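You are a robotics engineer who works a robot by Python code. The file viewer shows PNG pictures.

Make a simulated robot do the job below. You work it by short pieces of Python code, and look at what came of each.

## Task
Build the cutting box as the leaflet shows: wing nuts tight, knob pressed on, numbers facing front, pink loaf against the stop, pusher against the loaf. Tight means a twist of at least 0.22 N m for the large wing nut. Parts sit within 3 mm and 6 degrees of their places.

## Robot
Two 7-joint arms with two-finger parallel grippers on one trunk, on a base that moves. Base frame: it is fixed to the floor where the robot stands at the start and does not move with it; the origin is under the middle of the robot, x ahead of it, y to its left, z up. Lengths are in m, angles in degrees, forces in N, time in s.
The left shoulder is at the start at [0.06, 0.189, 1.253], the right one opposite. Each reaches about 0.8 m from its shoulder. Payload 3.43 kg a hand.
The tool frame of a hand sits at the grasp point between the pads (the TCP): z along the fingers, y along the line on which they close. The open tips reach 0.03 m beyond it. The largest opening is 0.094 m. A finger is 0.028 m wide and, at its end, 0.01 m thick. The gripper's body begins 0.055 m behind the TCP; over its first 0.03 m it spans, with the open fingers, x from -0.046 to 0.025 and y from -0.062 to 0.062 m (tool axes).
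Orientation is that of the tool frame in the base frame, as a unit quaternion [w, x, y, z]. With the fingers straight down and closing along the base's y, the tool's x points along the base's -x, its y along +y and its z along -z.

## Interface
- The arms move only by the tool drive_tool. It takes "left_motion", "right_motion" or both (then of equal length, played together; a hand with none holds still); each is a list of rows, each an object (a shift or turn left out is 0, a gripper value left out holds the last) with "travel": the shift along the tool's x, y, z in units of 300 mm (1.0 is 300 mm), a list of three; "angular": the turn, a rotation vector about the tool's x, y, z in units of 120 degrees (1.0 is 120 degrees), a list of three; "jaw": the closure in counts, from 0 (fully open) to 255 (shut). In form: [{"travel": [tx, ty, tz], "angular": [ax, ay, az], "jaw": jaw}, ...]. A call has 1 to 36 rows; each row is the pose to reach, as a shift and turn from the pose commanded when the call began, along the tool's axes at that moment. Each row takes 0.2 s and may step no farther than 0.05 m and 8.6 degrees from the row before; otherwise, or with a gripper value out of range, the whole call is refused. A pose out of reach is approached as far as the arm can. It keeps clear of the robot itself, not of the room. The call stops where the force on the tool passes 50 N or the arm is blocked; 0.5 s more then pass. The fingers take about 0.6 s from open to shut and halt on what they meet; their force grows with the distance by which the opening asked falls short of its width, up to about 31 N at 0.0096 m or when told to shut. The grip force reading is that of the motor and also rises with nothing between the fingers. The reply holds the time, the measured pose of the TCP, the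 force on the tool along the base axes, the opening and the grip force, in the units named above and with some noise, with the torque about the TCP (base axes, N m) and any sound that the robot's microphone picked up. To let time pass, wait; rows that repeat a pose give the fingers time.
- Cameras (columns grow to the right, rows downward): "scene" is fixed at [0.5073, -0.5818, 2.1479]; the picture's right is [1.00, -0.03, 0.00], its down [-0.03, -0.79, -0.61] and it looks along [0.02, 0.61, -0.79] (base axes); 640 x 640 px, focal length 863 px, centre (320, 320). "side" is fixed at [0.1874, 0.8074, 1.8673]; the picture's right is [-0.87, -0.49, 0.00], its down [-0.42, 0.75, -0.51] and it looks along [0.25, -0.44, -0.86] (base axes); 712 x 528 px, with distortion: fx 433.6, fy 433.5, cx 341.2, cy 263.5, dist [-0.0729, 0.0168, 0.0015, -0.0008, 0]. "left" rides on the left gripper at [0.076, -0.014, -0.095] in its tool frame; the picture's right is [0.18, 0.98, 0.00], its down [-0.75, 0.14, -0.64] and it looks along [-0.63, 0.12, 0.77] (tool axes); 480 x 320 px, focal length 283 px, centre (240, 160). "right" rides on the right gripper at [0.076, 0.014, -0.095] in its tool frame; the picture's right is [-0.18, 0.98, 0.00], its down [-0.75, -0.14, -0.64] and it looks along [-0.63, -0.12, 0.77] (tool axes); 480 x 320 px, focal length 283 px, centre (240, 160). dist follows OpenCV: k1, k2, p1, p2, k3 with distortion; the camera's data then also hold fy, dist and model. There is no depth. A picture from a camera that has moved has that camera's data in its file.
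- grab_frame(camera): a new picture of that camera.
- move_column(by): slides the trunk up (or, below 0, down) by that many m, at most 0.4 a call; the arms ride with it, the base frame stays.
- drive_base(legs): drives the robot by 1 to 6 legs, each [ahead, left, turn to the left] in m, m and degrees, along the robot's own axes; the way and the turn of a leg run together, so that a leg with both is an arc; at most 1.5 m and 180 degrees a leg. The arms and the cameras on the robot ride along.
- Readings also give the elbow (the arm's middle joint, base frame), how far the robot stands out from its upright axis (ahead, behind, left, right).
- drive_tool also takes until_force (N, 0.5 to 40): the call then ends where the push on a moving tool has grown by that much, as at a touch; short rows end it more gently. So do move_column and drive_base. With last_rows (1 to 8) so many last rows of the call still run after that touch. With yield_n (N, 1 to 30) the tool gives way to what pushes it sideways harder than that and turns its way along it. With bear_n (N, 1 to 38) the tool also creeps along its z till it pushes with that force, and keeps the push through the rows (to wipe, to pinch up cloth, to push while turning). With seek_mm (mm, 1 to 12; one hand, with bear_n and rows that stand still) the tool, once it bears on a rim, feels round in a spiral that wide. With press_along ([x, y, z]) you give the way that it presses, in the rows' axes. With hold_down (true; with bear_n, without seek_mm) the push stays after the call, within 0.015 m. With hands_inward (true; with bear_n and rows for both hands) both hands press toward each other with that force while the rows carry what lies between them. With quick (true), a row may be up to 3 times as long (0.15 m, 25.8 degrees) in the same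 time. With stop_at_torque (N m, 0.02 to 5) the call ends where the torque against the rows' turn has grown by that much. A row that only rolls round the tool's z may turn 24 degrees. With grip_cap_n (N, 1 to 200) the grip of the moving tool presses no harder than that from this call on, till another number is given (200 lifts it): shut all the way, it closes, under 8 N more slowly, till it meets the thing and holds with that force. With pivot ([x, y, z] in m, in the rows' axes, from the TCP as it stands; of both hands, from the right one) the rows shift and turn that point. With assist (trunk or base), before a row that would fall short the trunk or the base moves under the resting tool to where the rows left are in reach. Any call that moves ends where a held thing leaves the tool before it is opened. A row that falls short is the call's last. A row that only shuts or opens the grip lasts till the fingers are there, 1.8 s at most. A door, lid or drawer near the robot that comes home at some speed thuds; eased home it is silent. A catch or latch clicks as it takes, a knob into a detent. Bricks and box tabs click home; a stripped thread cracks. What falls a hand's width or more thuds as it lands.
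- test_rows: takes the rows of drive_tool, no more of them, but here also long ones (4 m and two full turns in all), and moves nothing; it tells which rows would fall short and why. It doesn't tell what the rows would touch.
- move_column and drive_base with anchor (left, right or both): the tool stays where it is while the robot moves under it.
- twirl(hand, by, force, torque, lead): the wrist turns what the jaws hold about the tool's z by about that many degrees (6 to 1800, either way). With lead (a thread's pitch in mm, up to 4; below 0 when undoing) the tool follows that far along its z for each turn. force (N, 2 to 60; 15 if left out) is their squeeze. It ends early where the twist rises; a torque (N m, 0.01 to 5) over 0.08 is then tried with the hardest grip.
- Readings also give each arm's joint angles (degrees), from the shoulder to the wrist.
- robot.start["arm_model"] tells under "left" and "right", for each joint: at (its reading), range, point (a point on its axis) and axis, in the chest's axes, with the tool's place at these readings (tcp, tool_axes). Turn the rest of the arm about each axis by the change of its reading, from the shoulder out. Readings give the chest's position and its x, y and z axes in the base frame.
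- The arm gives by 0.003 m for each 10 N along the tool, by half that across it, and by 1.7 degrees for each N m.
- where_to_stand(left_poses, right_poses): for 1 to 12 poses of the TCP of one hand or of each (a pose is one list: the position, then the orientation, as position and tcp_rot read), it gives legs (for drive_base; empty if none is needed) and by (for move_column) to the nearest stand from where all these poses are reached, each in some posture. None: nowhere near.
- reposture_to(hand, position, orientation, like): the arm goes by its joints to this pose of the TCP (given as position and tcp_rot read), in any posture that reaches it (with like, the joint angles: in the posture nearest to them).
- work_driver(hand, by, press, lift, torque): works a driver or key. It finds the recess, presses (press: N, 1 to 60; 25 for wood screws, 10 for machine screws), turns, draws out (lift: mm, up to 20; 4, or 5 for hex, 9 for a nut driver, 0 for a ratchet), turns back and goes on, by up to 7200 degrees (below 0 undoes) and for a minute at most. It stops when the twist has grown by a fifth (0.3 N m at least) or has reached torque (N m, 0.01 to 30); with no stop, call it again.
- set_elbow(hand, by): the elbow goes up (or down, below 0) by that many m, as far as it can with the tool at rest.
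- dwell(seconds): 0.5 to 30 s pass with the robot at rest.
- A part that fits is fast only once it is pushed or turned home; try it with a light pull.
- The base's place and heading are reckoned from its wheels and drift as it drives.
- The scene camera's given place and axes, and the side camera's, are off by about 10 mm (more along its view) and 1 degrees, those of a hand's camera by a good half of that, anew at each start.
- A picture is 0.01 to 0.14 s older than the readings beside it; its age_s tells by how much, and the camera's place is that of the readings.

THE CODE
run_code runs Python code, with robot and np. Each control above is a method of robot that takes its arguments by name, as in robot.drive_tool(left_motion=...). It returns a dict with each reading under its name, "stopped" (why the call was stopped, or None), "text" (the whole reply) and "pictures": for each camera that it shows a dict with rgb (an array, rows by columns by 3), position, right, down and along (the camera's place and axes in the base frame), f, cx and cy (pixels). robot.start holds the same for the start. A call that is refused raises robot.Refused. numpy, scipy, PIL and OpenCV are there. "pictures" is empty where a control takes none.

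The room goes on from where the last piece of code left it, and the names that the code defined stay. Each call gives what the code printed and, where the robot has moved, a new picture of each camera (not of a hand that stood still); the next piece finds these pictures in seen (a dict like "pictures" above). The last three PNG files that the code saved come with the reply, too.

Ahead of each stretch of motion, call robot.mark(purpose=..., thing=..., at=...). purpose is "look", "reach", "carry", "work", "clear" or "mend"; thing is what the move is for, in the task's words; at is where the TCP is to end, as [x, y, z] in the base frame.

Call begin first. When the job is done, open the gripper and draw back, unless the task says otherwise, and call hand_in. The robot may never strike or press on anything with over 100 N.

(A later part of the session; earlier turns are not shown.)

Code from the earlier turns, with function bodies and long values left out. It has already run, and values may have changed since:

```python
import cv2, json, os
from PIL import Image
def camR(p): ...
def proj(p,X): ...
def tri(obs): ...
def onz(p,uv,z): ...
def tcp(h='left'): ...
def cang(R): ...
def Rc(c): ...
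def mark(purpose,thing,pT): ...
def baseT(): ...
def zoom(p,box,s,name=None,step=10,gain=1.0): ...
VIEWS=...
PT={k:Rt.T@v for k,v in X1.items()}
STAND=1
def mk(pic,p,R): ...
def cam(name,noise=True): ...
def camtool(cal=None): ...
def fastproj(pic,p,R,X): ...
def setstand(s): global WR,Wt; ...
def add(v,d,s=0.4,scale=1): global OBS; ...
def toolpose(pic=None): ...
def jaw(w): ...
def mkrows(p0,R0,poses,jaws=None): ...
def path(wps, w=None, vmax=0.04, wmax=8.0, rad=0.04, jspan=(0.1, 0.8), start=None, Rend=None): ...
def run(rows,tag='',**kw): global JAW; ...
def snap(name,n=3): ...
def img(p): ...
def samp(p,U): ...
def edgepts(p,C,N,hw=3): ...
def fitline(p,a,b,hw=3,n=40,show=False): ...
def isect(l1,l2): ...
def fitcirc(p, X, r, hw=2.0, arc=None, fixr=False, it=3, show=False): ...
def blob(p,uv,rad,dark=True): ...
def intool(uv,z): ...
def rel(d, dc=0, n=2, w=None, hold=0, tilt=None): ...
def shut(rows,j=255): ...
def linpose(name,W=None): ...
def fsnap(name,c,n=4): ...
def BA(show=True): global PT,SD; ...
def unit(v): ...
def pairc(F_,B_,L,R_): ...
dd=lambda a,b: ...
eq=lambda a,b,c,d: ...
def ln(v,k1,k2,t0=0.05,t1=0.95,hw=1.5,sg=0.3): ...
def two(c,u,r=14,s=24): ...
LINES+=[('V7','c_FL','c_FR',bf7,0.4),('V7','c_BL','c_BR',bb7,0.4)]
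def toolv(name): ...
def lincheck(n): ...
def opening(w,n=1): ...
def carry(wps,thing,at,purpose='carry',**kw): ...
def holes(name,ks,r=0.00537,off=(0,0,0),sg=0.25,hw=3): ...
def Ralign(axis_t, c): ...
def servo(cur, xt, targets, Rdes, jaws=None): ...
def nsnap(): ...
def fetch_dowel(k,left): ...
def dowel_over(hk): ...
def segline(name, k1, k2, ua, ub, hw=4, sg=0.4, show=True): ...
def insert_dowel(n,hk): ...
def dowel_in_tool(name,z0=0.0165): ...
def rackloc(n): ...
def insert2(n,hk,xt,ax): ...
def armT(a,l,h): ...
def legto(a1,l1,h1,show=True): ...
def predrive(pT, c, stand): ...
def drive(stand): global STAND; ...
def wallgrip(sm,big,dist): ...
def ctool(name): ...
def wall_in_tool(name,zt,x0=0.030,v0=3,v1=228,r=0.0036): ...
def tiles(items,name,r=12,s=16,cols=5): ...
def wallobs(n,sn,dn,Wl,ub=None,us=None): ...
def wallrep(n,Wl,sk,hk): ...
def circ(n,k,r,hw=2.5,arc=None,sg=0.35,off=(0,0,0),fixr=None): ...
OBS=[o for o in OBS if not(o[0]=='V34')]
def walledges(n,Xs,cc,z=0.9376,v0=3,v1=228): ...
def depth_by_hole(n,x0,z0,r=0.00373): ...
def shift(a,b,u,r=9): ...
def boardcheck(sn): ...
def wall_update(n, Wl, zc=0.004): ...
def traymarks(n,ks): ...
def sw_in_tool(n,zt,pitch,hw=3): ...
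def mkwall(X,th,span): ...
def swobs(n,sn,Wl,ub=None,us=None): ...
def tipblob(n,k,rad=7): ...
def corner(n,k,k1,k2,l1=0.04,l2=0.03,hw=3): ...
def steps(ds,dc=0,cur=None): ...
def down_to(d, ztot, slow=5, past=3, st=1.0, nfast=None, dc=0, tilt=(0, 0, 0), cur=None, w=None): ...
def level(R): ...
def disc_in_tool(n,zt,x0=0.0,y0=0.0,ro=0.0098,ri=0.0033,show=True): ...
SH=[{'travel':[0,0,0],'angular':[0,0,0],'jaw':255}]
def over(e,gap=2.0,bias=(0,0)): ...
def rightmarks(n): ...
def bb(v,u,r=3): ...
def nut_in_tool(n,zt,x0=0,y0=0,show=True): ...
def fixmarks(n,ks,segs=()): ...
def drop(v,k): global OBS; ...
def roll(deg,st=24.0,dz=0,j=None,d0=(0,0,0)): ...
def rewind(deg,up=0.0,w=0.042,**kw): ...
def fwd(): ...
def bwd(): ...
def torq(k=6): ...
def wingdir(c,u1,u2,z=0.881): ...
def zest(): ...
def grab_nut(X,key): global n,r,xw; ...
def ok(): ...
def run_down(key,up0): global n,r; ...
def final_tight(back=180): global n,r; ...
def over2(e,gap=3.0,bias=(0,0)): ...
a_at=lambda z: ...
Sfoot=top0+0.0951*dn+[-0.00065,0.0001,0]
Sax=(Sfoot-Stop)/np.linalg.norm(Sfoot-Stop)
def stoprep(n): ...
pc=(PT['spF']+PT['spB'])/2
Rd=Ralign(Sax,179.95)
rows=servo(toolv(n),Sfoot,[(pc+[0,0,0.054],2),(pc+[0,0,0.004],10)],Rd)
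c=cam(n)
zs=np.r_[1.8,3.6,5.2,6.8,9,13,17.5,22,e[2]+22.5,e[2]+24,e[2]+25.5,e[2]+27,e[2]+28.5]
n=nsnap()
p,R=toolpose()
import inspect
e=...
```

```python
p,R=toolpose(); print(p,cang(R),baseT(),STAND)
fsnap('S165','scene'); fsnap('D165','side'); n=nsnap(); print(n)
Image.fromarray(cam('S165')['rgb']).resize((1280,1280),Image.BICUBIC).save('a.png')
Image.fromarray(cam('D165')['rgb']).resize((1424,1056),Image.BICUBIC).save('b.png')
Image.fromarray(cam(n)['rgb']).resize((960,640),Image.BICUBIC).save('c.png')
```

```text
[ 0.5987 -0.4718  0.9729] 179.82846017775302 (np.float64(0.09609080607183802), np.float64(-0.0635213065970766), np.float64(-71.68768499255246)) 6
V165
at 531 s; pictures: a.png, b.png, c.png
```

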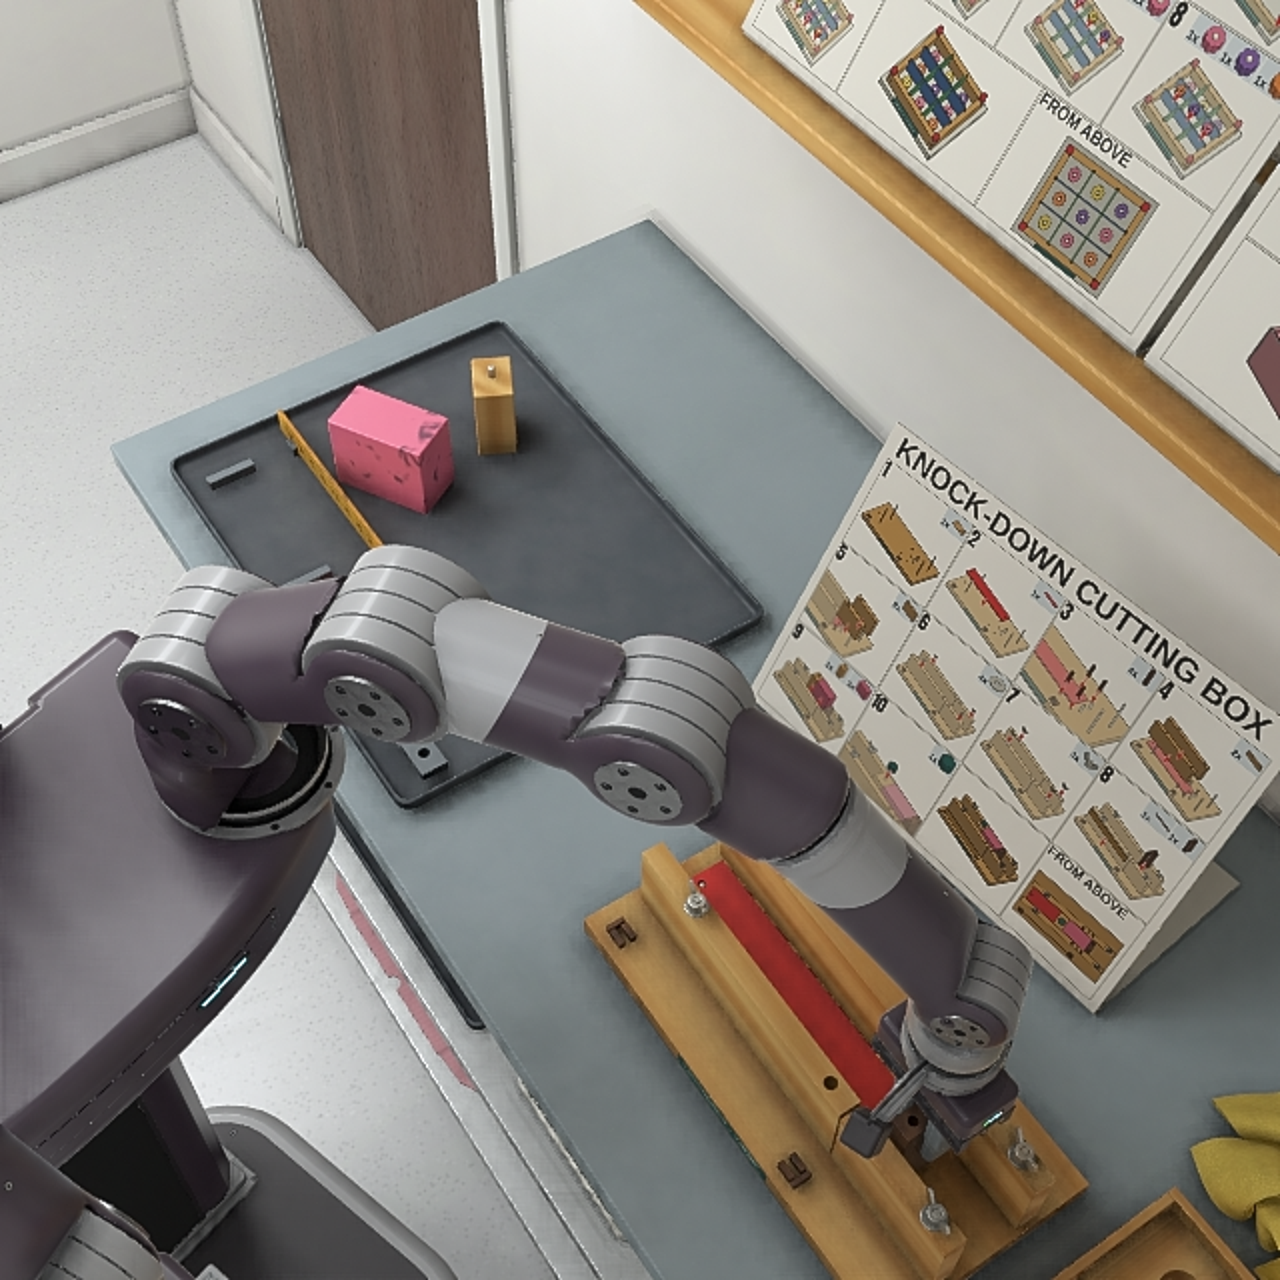

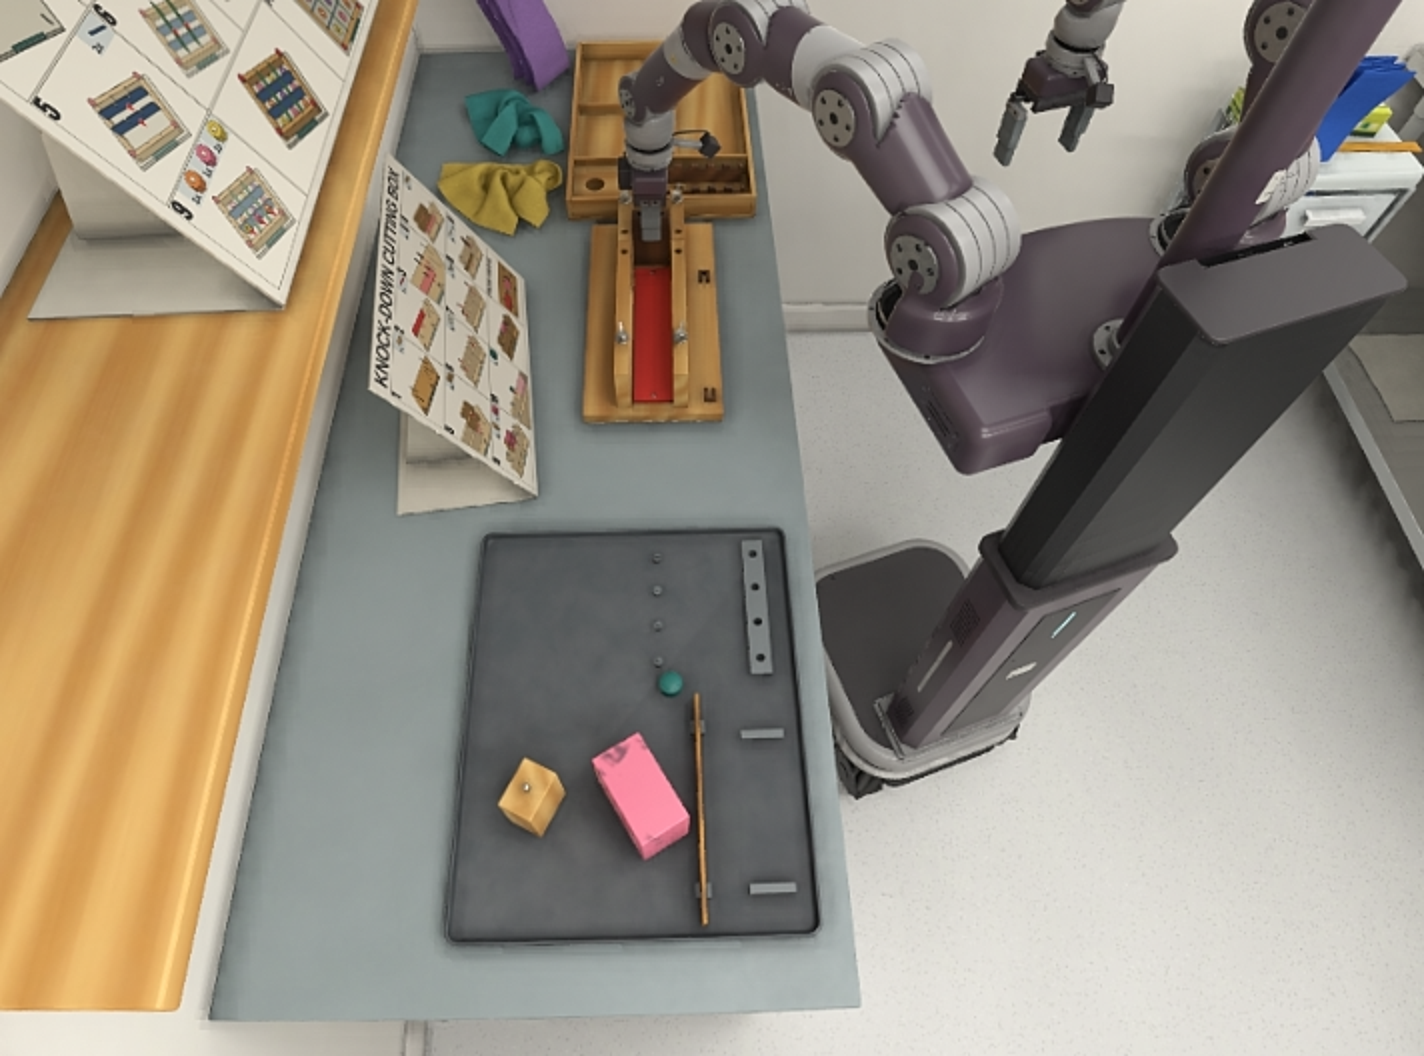

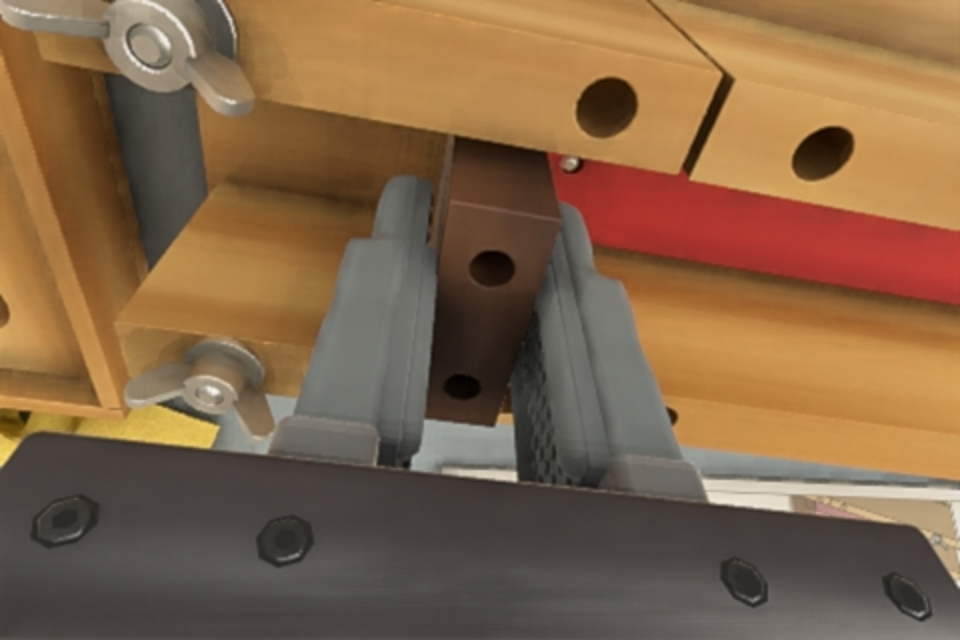

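```python
print(SH)
inBA=set(o[0] for o in OBS)|set(o[0] for o in LINES)
def cands(X,maxd=0.4):
    out=[]
    for v in VIEWS:
        if VIEWS[v]['cam']!='left': continue
        c=cam(v); q=(np.array(X)-c['position'])@camR(c); u=proj(c,X)[0]
        if q[2]>0 and q[2]<maxd and 8<u[0]<472 and 8<u[1]<(215 if 1 else 310): out.append((round(q[2],3),v,u.round(0),v in inBA))
    return sorted(out,key=lambda t:t[0])
for X in [(0.519,-0.18,0.89),(0.519,-0.42,0.89)]:
    print(X); 
    for t in cands(X)[:40]: print('  ',t)
```

```text
[{'travel': [0, 0, 0], 'angular': [0, 0, 0], 'jaw': 255}]
(0.519, -0.18, 0.89)
   (np.float64(0.172), 'V128', array([142.,   9.]), False)
   (np.float64(0.229), 'V73', array([274., 140.]), False)
   (np.float64(0.23), 'V74', array([275., 140.]), True)
   (np.float64(0.233), 'V2', array([ 44., 101.]), True)
   (np.float64(0.235), 'V124', array([216., 141.]), False)
   (np.float64(0.237), 'V126', array([216., 143.]), False)
   (np.float64(0.238), 'V122', array([216., 142.]), False)
   (np.float64(0.24), 'V119', array([252., 140.]), False)
   (np.float64(0.24), 'V120', array([217., 140.]), False)
   (np.float64(0.24), 'V121', array([247., 144.]), False)
   (np.float64(0.24), 'V123', array([248., 143.]), False)
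   (np.float64(0.24), 'V125', array([247., 142.]), False)
   (np.float64(0.241), 'V72', array([274., 130.]), True)
   (np.float64(0.242), 'V71', array([275., 117.]), True)
   (np.float64(0.245), 'V67', array([365., 149.]), True)
   (np.float64(0.246), 'V65', array([365., 149.]), True)
   (np.float64(0.246), 'V66', array([365., 149.]), True)
   (np.float64(0.247), 'V117', array([256., 113.]), True)
   (np.float64(0.249), 'V118', array([252., 135.]), True)
   (np.float64(0.251), 'V63', array([364., 132.]), True)
   (np.float64(0.251), 'V64', array([362., 145.]), True)
   (np.float64(0.267), 'V51', array([453., 201.]), True)
   (np.float64(0.276), 'V134', array([287., 189.]), False)
   (np.float64(0.276), 'V136', array([280., 194.]), False)
   (np.float64(0.277), 'V140', array([281., 193.]), False)
   (np.float64(0.279), 'V138', array([279., 192.]), False)
   (np.float64(0.279), 'V141', array([227., 199.]), False)
   (np.float64(0.28), 'V135', array([228., 196.]), False)
   (np.float64(0.28), 'V137', array([228., 196.]), False)
   (np.float64(0.28), 'V139', array([228., 199.]), False)
   (np.float64(0.284), 'V133', array([287., 181.]), True)
   (np.float64(0.293), 'V1', array([83., 64.]), True)
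   (np.float64(0.293), 'V132', array([283., 160.]), True)
(0.519, -0.42, 0.89)
   (np.float64(0.113), 'V13', array([230.,  30.]), True)
   (np.float64(0.118), 'V17', array([335.,  55.]), True)
   (np.float64(0.137), 'V12', array([232.,   9.]), True)
   (np.float64(0.138), 'V16', array([323.,  21.]), True)
   (np.float64(0.222), 'V59', array([267., 207.]), False)
   (np.float64(0.227), 'V111', array([433., 119.]), False)
   (np.float64(0.227), 'V112', array([432., 119.]), False)
   (np.float64(0.239), 'V110', array([416., 140.]), False)
   (np.float64(0.246), 'V58', array([265., 178.]), False)
   (np.float64(0.247), 'V109', array([404., 152.]), False)
   (np.float64(0.253), 'V49', array([352., 195.]), False)
   (np.float64(0.257), 'V156', array([171., 173.]), False)
   (np.float64(0.258), 'V154', array([170., 174.]), False)
   (np.float64(0.26), 'V33', array([ 75., 211.]), True)
   (np.float64(0.26), 'V150', array([170., 169.]), False)
   (np.float64(0.26), 'V152', array([172., 173.]), False)
   (np.float64(0.261), 'V6', array([134., 151.]), True)
   (np.float64(0.267), 'V83', array([258., 191.]), True)
   (np.float64(0.268), 'V82', array([257., 190.]), False)
   (np.float64(0.269), 'V155', array([217., 184.]), False)
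   (np.float64(0.27), 'V149', array([223., 182.]), False)
   (np.float64(0.27), 'V151', array([216., 182.]), False)
   (np.float64(0.27), 'V153', array([220., 187.]), False)
   (np.float64(0.271), 'V91', array([343., 194.]), False)
   (np.float64(0.273), 'V42', array([167., 212.]), True)
   (np.float64(0.273), 'V90', array([342., 193.]), False)
   (np.float64(0.273), 'V108', array([356., 185.]), False)
   (np.float64(0.277), 'V80', array([255., 181.]), True)
   (np.float64(0.278), 'V57', array([260., 149.]), True)
   (np.float64(0.278), 'V79', array([256., 181.]), True)
   (np.float64(0.278), 'V81', array([258., 182.]), True)
   (np.float64(0.279), 'V55', array([259., 150.]), True)
   (np.float64(0.279), 'V56', array([259., 149.]), True)
   (np.float64(0.279), 'V148', array([226., 175.]), True)
   (np.float64(0.28), 'V78', array([261., 169.]), True)
   (np.float64(0.281), 'V107', array([335., 196.]), False)
   (np.float64(0.282), 'V89', array([339., 183.]), True)
   (np.float64(0.285), 'V88', array([338., 172.]), True)
   (np.float64(0.287), 'V48', array([340., 161.]), True)
   (np.float64(0.291), 'V41', array([170., 199.]), True)
at 531 s; pictures: none, as the robot has not moved
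```

```python
XL=(0.519,-0.18,0.887);XR=(0.519,-0.42,0.887)
tiles([(v,proj(cam(v),XL)[0]) for v in['V74','V2','V71','V67','V117','V51','V133','V1','V128']],'a.png',r=24,s=10,cols=3)
tiles([(v,proj(cam(v),XR)[0]) for v in['V13','V17','V12','V16','V33','V6','V83','V57','V89']],'b.png',r=40,s=6,cols=3)
```

```text
at 531 s; pictures: a.png, b.png
```

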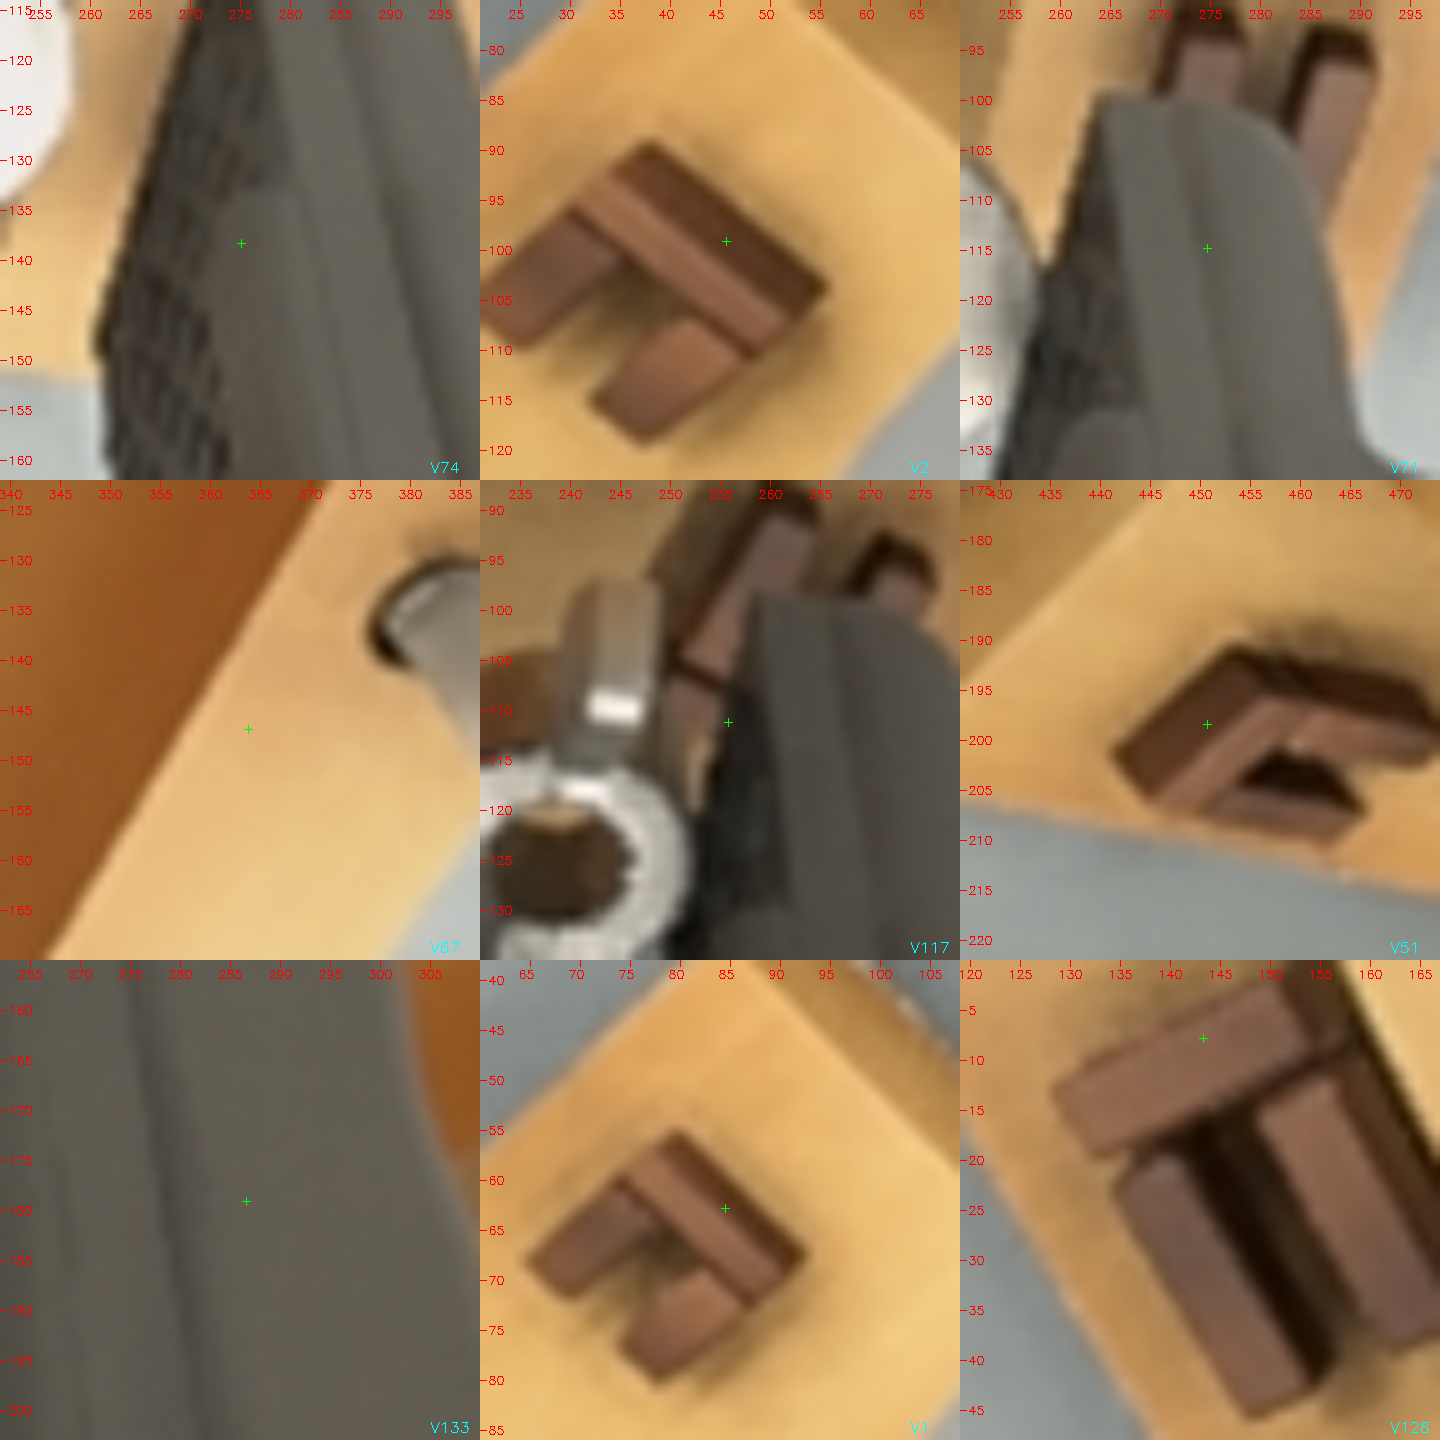

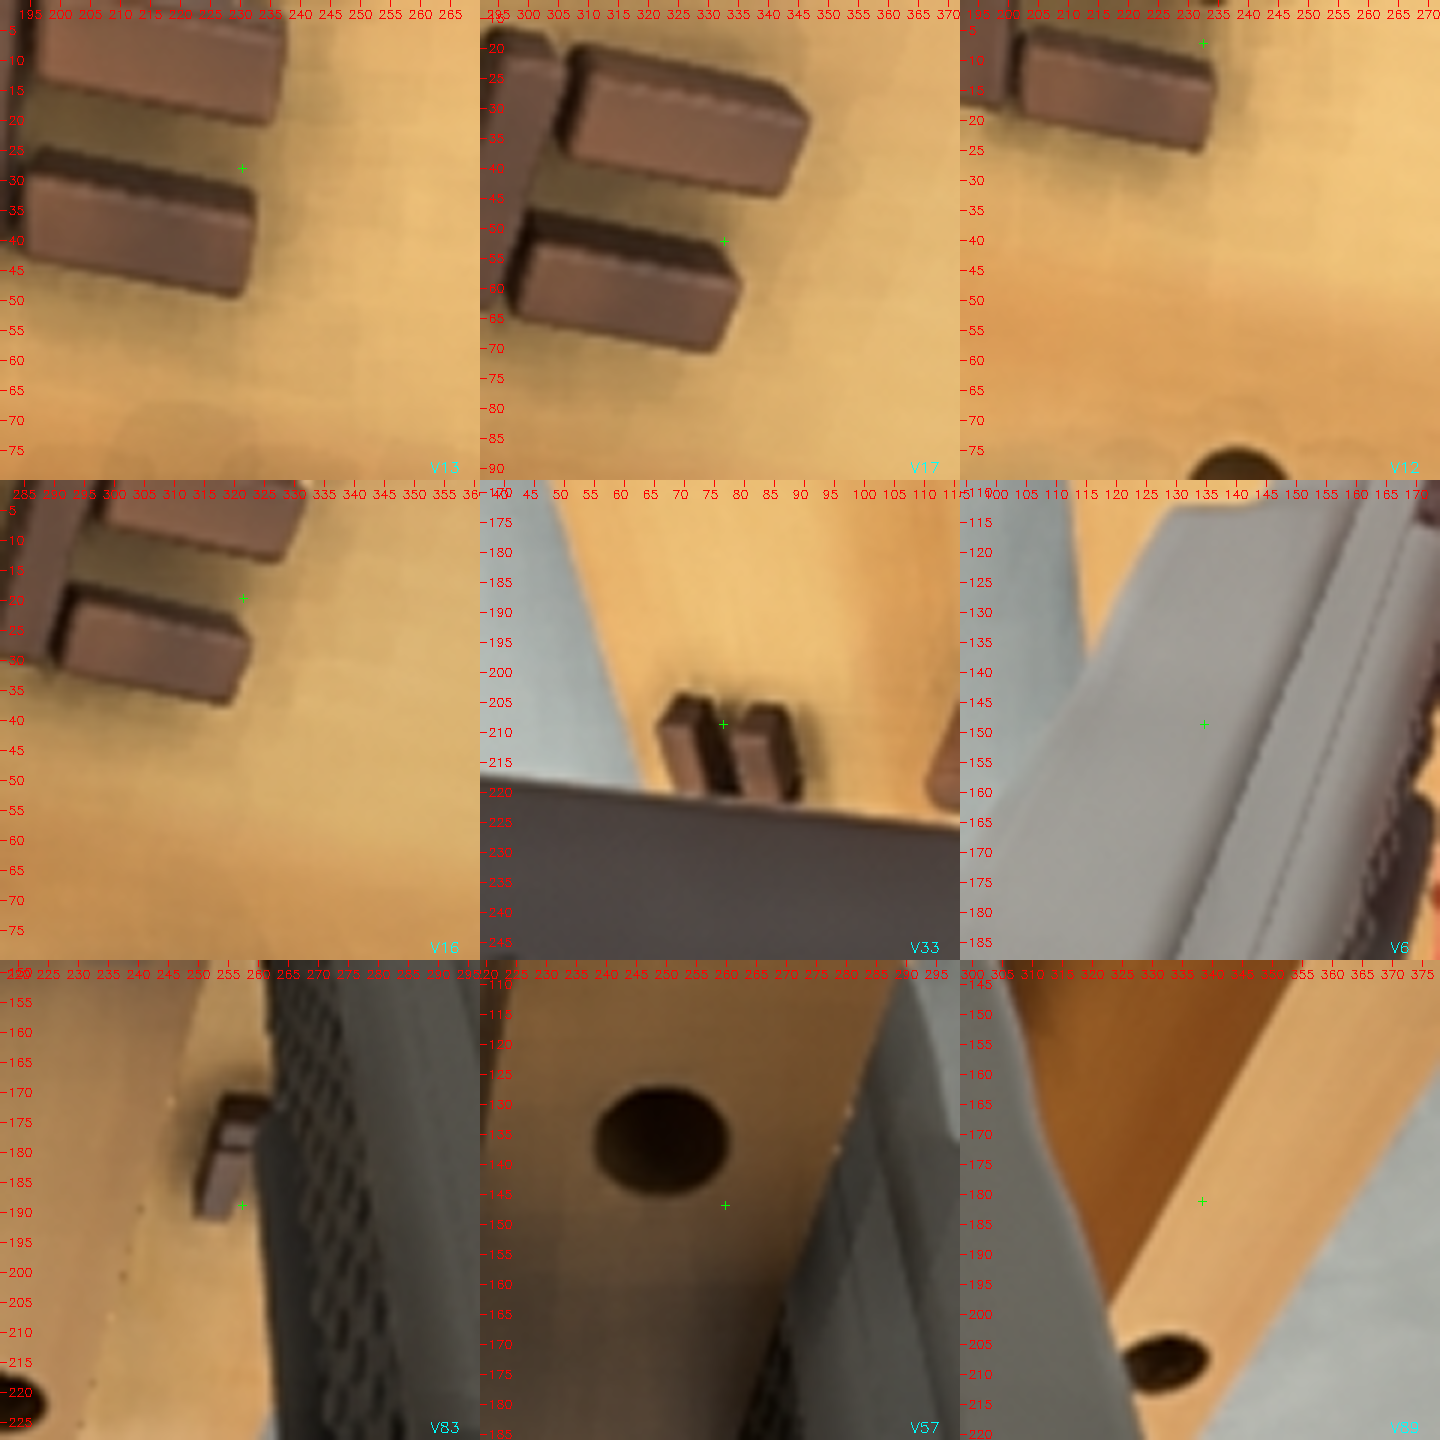

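```python
def orth(v,ctr,z,half=(0.02,0.02),res=1e-4,grid=0.005):
    c=cam(v) if isinstance(v,str) else v
    A=ctr[0]+np.arange(half[0],-half[0],-res); Lc=ctr[1]+np.arange(half[1],-half[1],-res)
    aa,ll=np.meshgrid(A,Lc,indexing='ij'); X=np.stack([aa,ll,0*aa+z],-1).reshape(-1,3)
    U=(proj(c,X).reshape(aa.shape+(2,))-0.5).astype(np.float32)
    im=cv2.remap(c['rgb'],U[...,0],U[...,1],cv2.INTER_CUBIC)
    for a in np.arange(np.ceil(A.min()/grid)*grid,A.max(),grid):
        y=int(round((A[0]-a)/res)); cv2.line(im,(0,y),(6,y),(0,0,255),1); cv2.putText(im,'%d'%round(a*1e3),(8,y+4),0,0.35,(0,0,255),1)
    for l in np.arange(np.ceil(Lc.min()/grid)*grid,Lc.max(),grid):
        x=int(round((Lc[0]-l)/res)); cv2.line(im,(x,0),(x,6),(0,0,255),1); cv2.putText(im,'%d'%round(l*1e3),(x-14,18),0,0.35,(0,0,255),1)
    if isinstance(v,str): cv2.putText(im,v,(im.shape[1]-50,im.shape[0]-8),0,0.5,(0,255,255),1)
    return im
def grid(ims,name,cols=3):
    ims=list(ims)
    while len(ims)%cols: ims.append(ims[0]*0)
    Image.fromarray(np.vstack([np.hstack(ims[i:i+cols]) for i in range(0,len(ims),cols)])).save(name)
z=0.892
grid([orth(v,(0.519,-0.185),z) for v in['V1','V2','V51','V71','V117','V128']],'a.png')
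grid([orth(v,(0.519,-0.428),z) for v in['V13','V17','V16','V33','V83','V111']],'b.png')
```

```text
at 531 s; pictures: a.png, b.png
```

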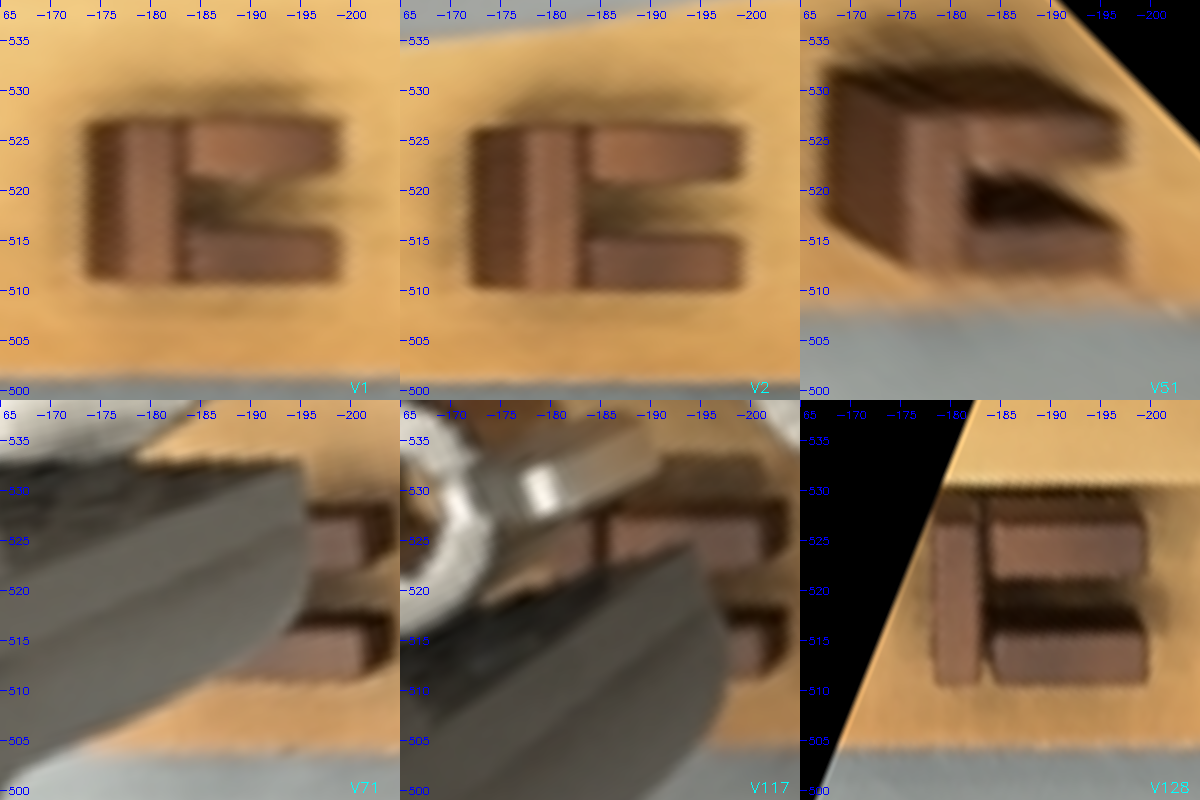

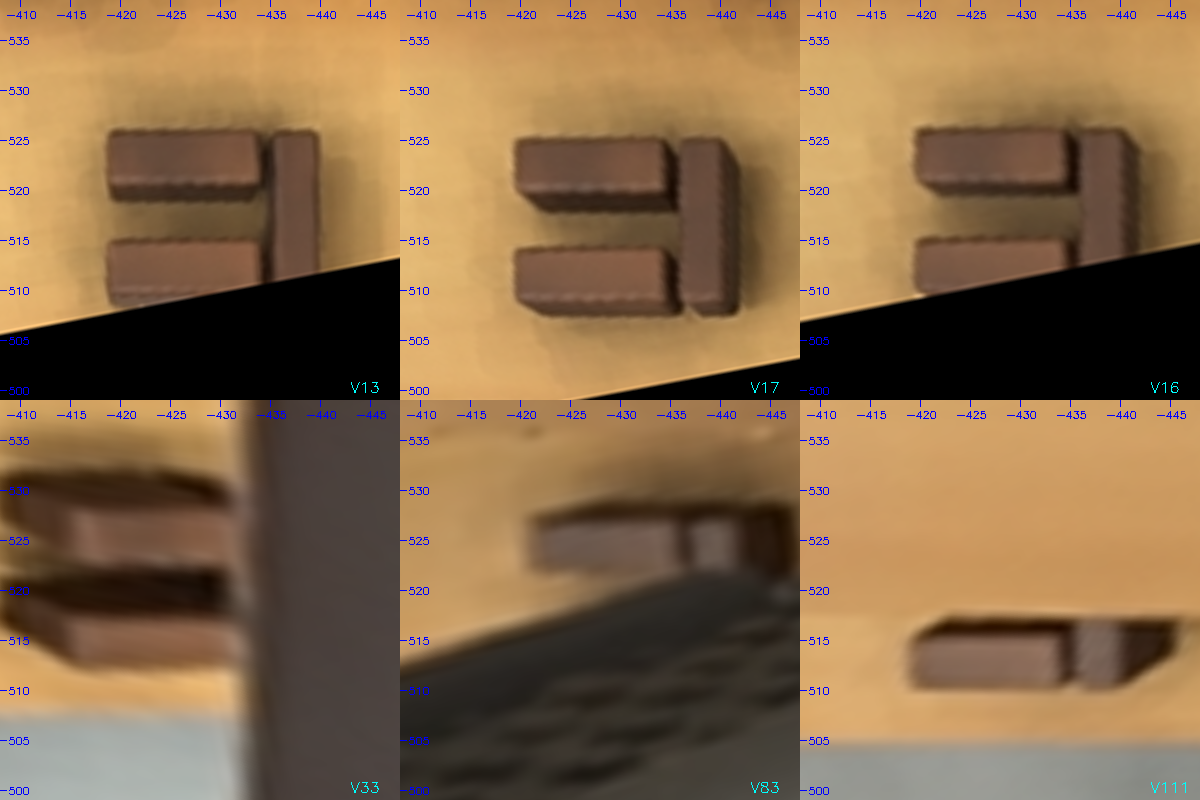

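```python
z=0.892
def uvo(v,a,l,z=0.892): return proj(cam(v),(a*1e-3,l*1e-3,z))[0]
# left clip: inner-end, back cheek's back corner
print(tri([(cam('V1'),uvo('V1',527.3,-199.2)),(cam('V2'),uvo('V2',526.8,-199.6)),(cam('V51'),uvo('V51',527.9,-197.5)),(cam('V71'),uvo('V71',527.3,-201.3)),(cam('V117'),uvo('V117',527.8,-201.5)),(cam('V128'),uvo('V128',527,-199.7))]))
print(tri([(cam('V13'),uvo('V13',526.1,-418.6)),(cam('V17'),uvo('V17',525.3,-419.3)),(cam('V16'),uvo('V16',526.2,-419.3)),(cam('V33'),uvo('V33',528.2,-415.3)),(cam('V83'),uvo('V83',527.3,-420.9))]))
z=0.8897
grid([orth(v,(0.519,-0.185),z) for v in['V1','V2','V51','V71','V117','V128']]+[orth(v,(0.519,-0.428),z) for v in['V13','V17','V16','V33','V83','V111']],'a.png')
for X in [(0.548,0.26,0.885),(0.548,0.38,0.885),(0.548,0.505,0.885),(0.731,0.38,0.95),(0.615,0.38,0.948),(0.58,0.239,0.875)]:
    print(X,[(float(t[0]),t[1],t[2].astype(int).tolist(),t[3]) for t in cands(X,0.55)[:12]])
```

```text
(array([ 0.5269, -0.2005,  0.8904]), [np.float64(0.4), np.float64(0.6), np.float64(0.5), np.float64(0.1), np.float64(0.5), np.float64(0.6)])
(array([ 0.5267, -0.4184,  0.8895]), [np.float64(0.2), np.float64(0.5), np.float64(0.1), np.float64(0.1), np.float64(0.0)])
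(0.548, 0.26, 0.885) [(0.13, 'V61', [418, 166], False), (0.131, 'V62', [414, 164], False), (0.139, 'V93', [67, 186], False), (0.142, 'V94', [70, 190], False), (0.142, 'V95', [71, 190], False), (0.151, 'V60', [391, 123], True), (0.168, 'V92', [95, 149], True), (0.221, 'V22', [282, 192], True), (0.227, 'V14', [400, 210], True), (0.228, 'V18', [340, 201], True), (0.243, 'V10', [444, 207], True), (0.263, 'V3', [296, 209], True)]
(0.548, 0.38, 0.885) [(0.143, 'V5', [384, 158], False), (0.153, 'V4', [372, 138], False), (0.188, 'V3', [353, 92], True), (0.236, 'V22', [421, 211], True), (0.312, 'L0', [329, 82], True)]
(0.548, 0.505, 0.885) [(0.109, 'V146', [415, 90], False), (0.11, 'V145', [415, 90], False), (0.131, 'V144', [365, 67], True), (0.286, 'L0', [454, 43], True)]
(0.731, 0.38, 0.95) []
(0.615, 0.38, 0.948) [(0.304, 'L0', [353, 163], True)]
(0.58, 0.239, 0.875) [(0.12, 'V61', [367, 103], False), (0.121, 'V62', [364, 101], False), (0.124, 'V93', [79, 113], False), (0.127, 'V94', [82, 118], False), (0.127, 'V95', [83, 118], False), (0.141, 'V60', [346, 67], True), (0.153, 'V92', [106, 85], True), (0.154, 'V29', [33, 99], True), (0.154, 'V30', [33, 100], True), (0.17, 'V27', [27, 20], True), (0.193, 'V28', [71, 66], True), (0.221, 'V68', [183, 211], True)]
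at 531 s; pictures: a.png
```

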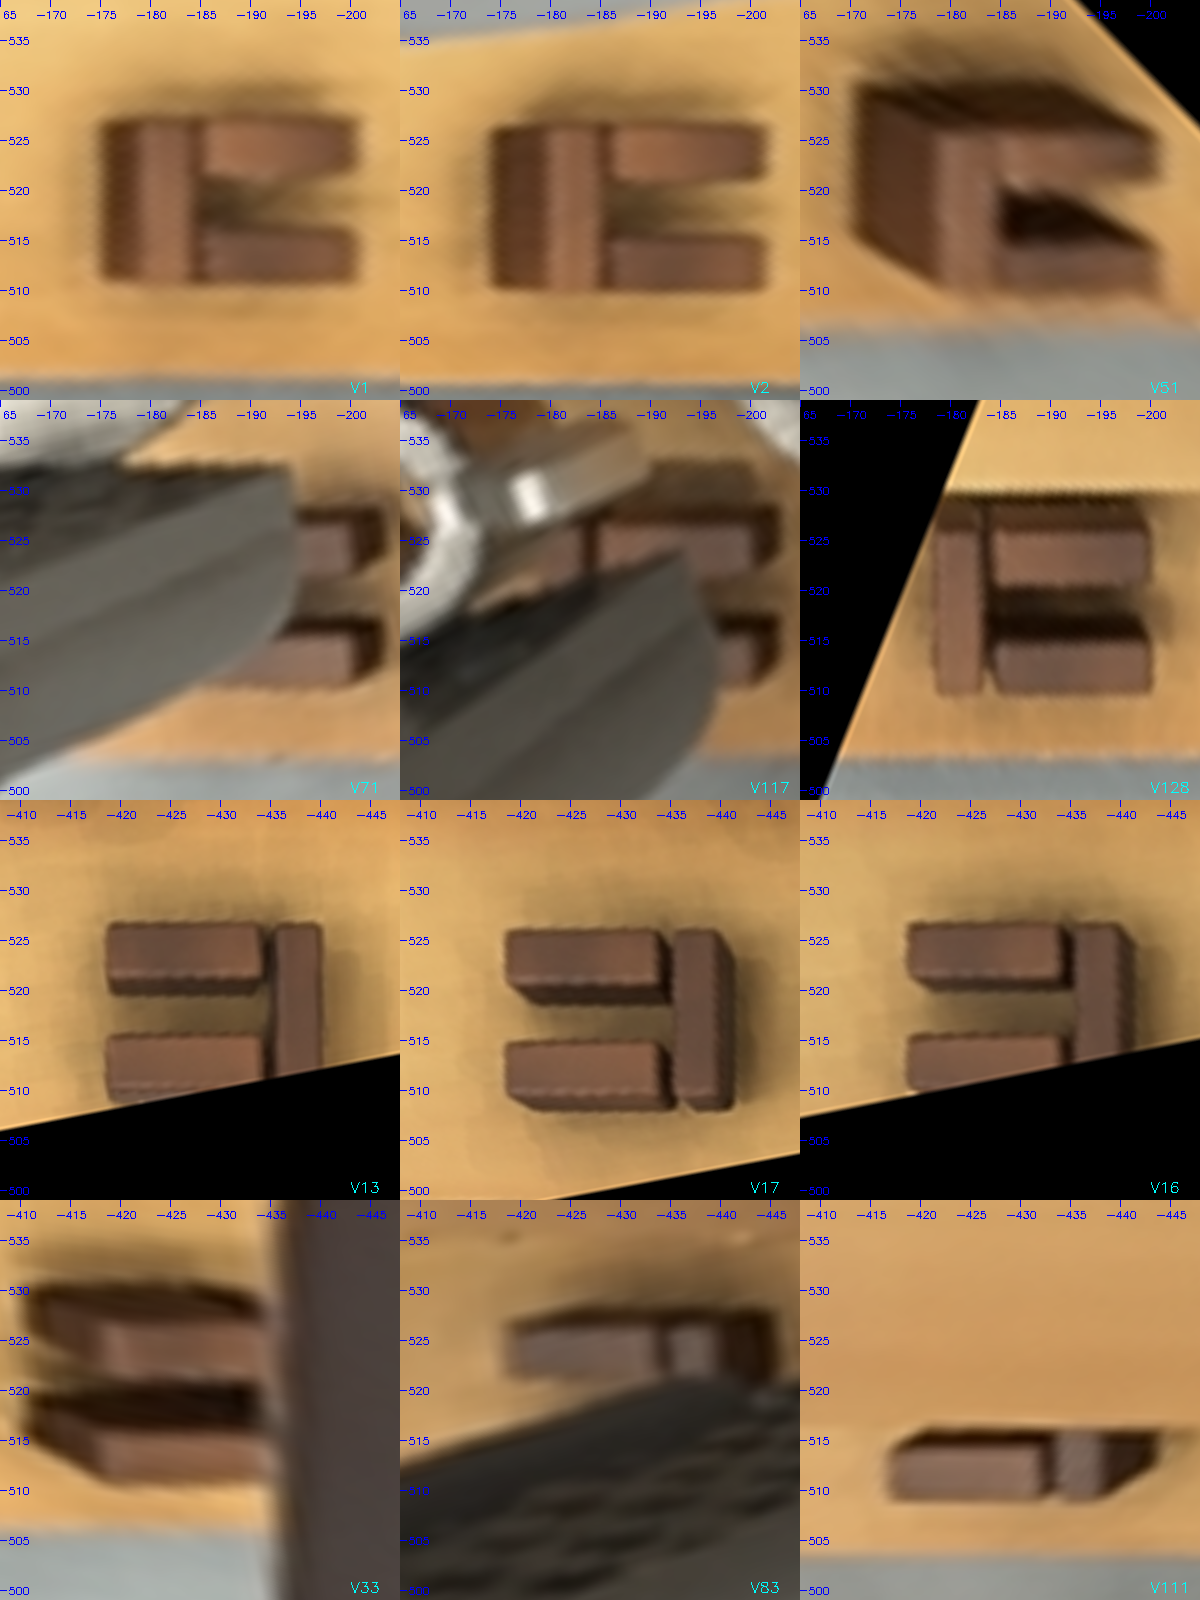

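```python
grid([cv2.resize(cam(v)['rgb'],None,fx=1.6,fy=1.6,interpolation=cv2.INTER_CUBIC) for v in['L0','V3','V5','V60','V92','V144','V146','V22']],'a.png',cols=2)
```

```text
at 531 s; pictures: none, as the robot has not moved
```

```python
big=lambda v,s=1.5:cv2.resize(cam(v)['rgb'],None,fx=s,fy=s,interpolation=cv2.INTER_CUBIC)
grid([big(v) for v in['L0','V3','V5','V60']],'a.png',cols=2)
grid([big(v) for v in['V92','V144','V146','V22']],'b.png',cols=2)
```

```text
at 531 s; pictures: a.png, b.png
```

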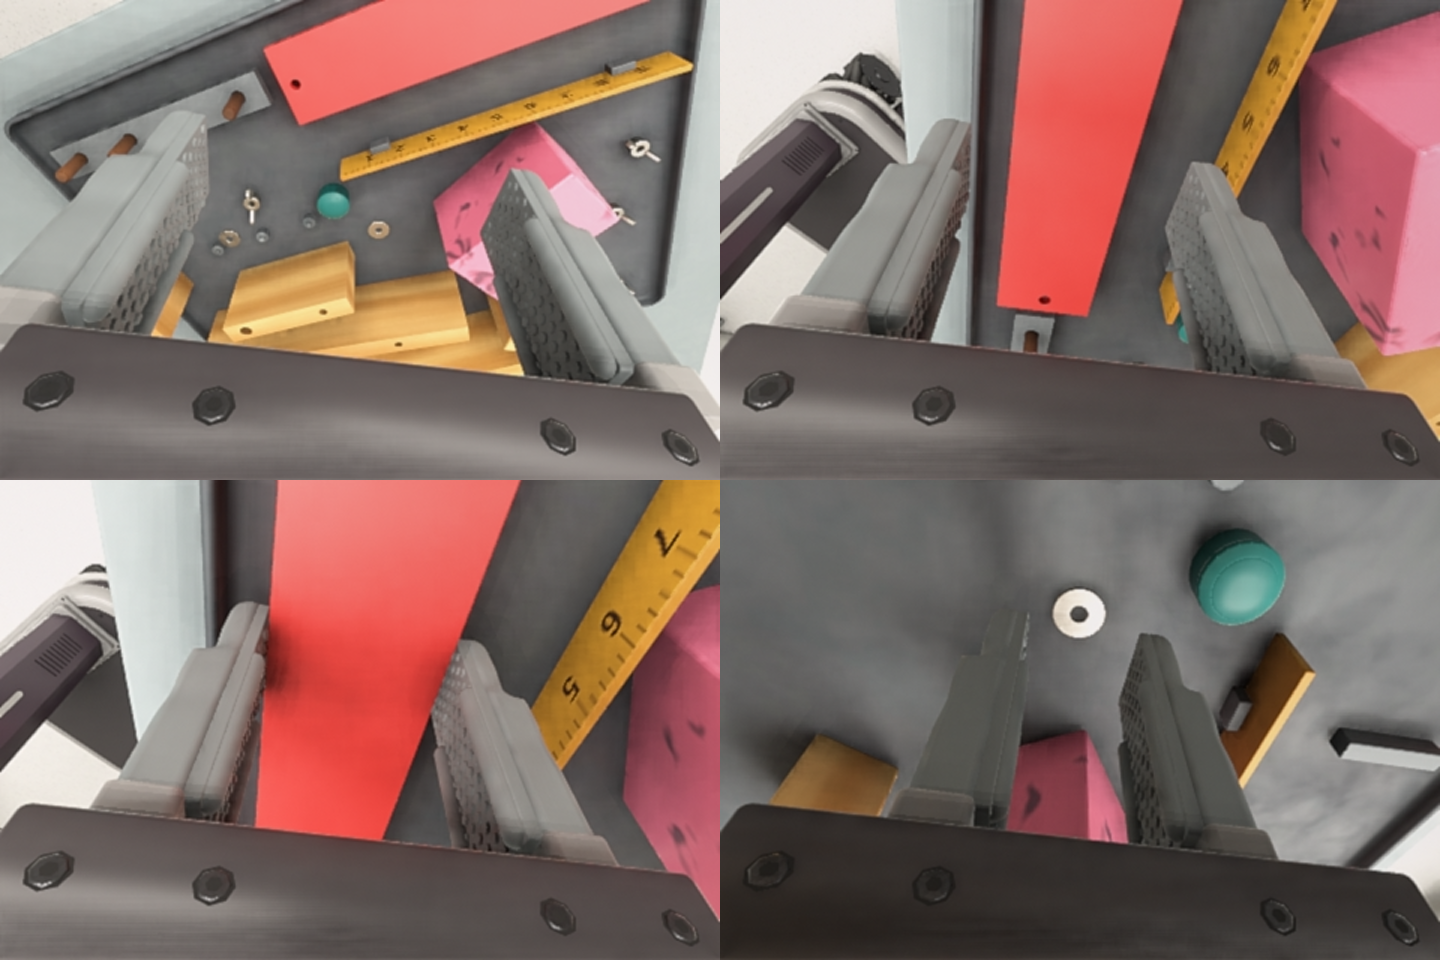

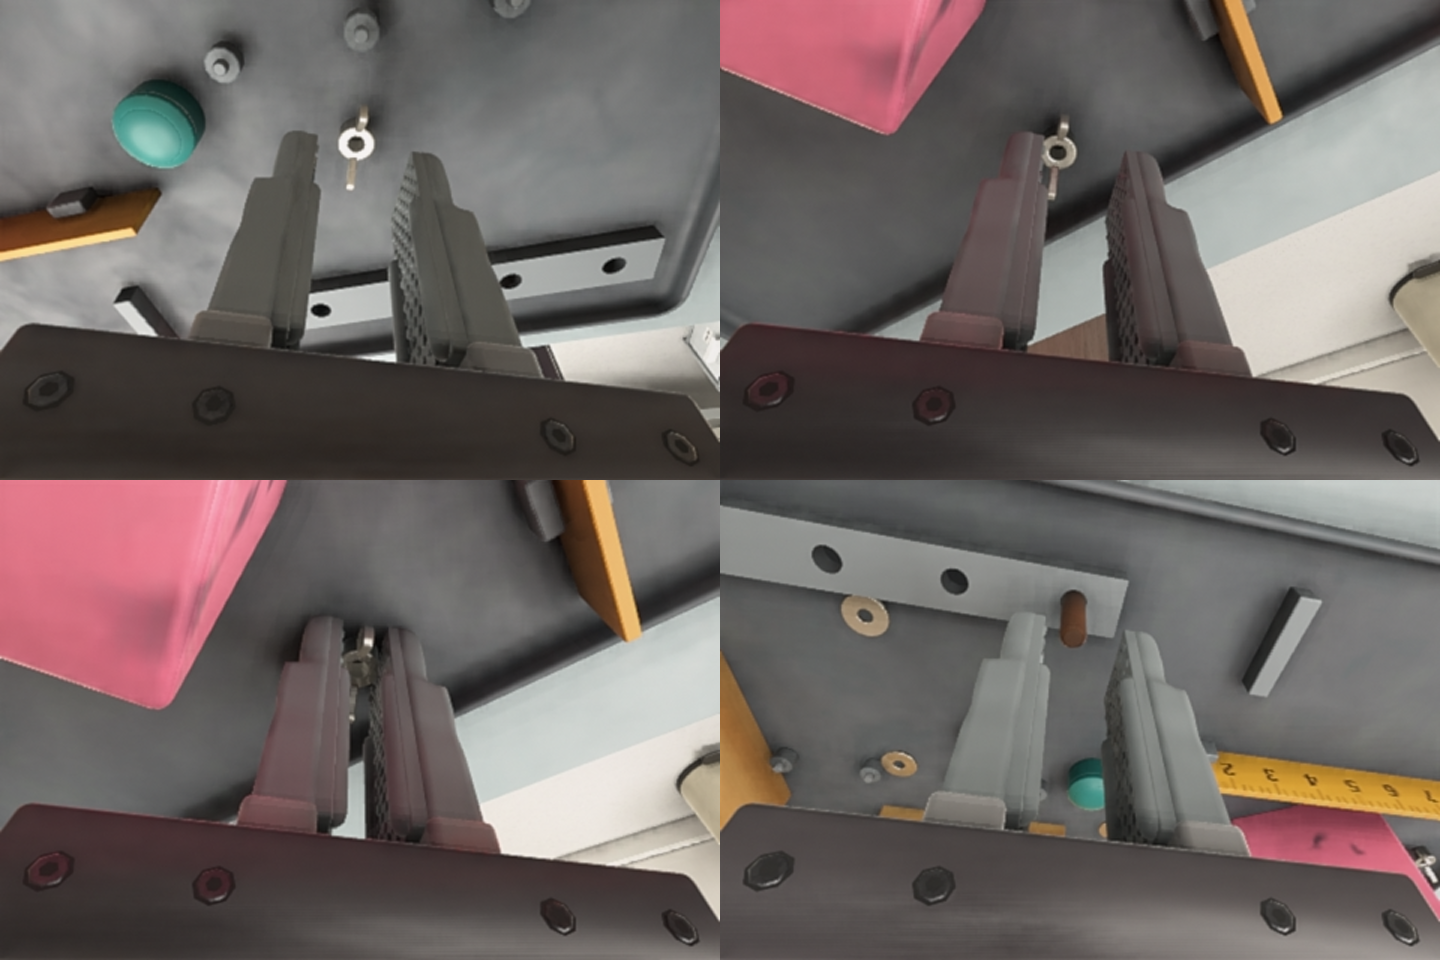

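```python
tiles([('V60',(405,112)),('V92',(92,155)),('L0',(228,116)),('V3',(297,208)),('V144',(368,78)),('V146',(420,103)),('L0',(458,43)),('V61',proj(cam('V61'),(0.548,0.258,0.887))[0]),('V93',proj(cam('V93'),(0.548,0.258,0.887))[0])],'a.png',r=16,s=14,cols=3)
```

```text
at 531 s; pictures: a.png
```

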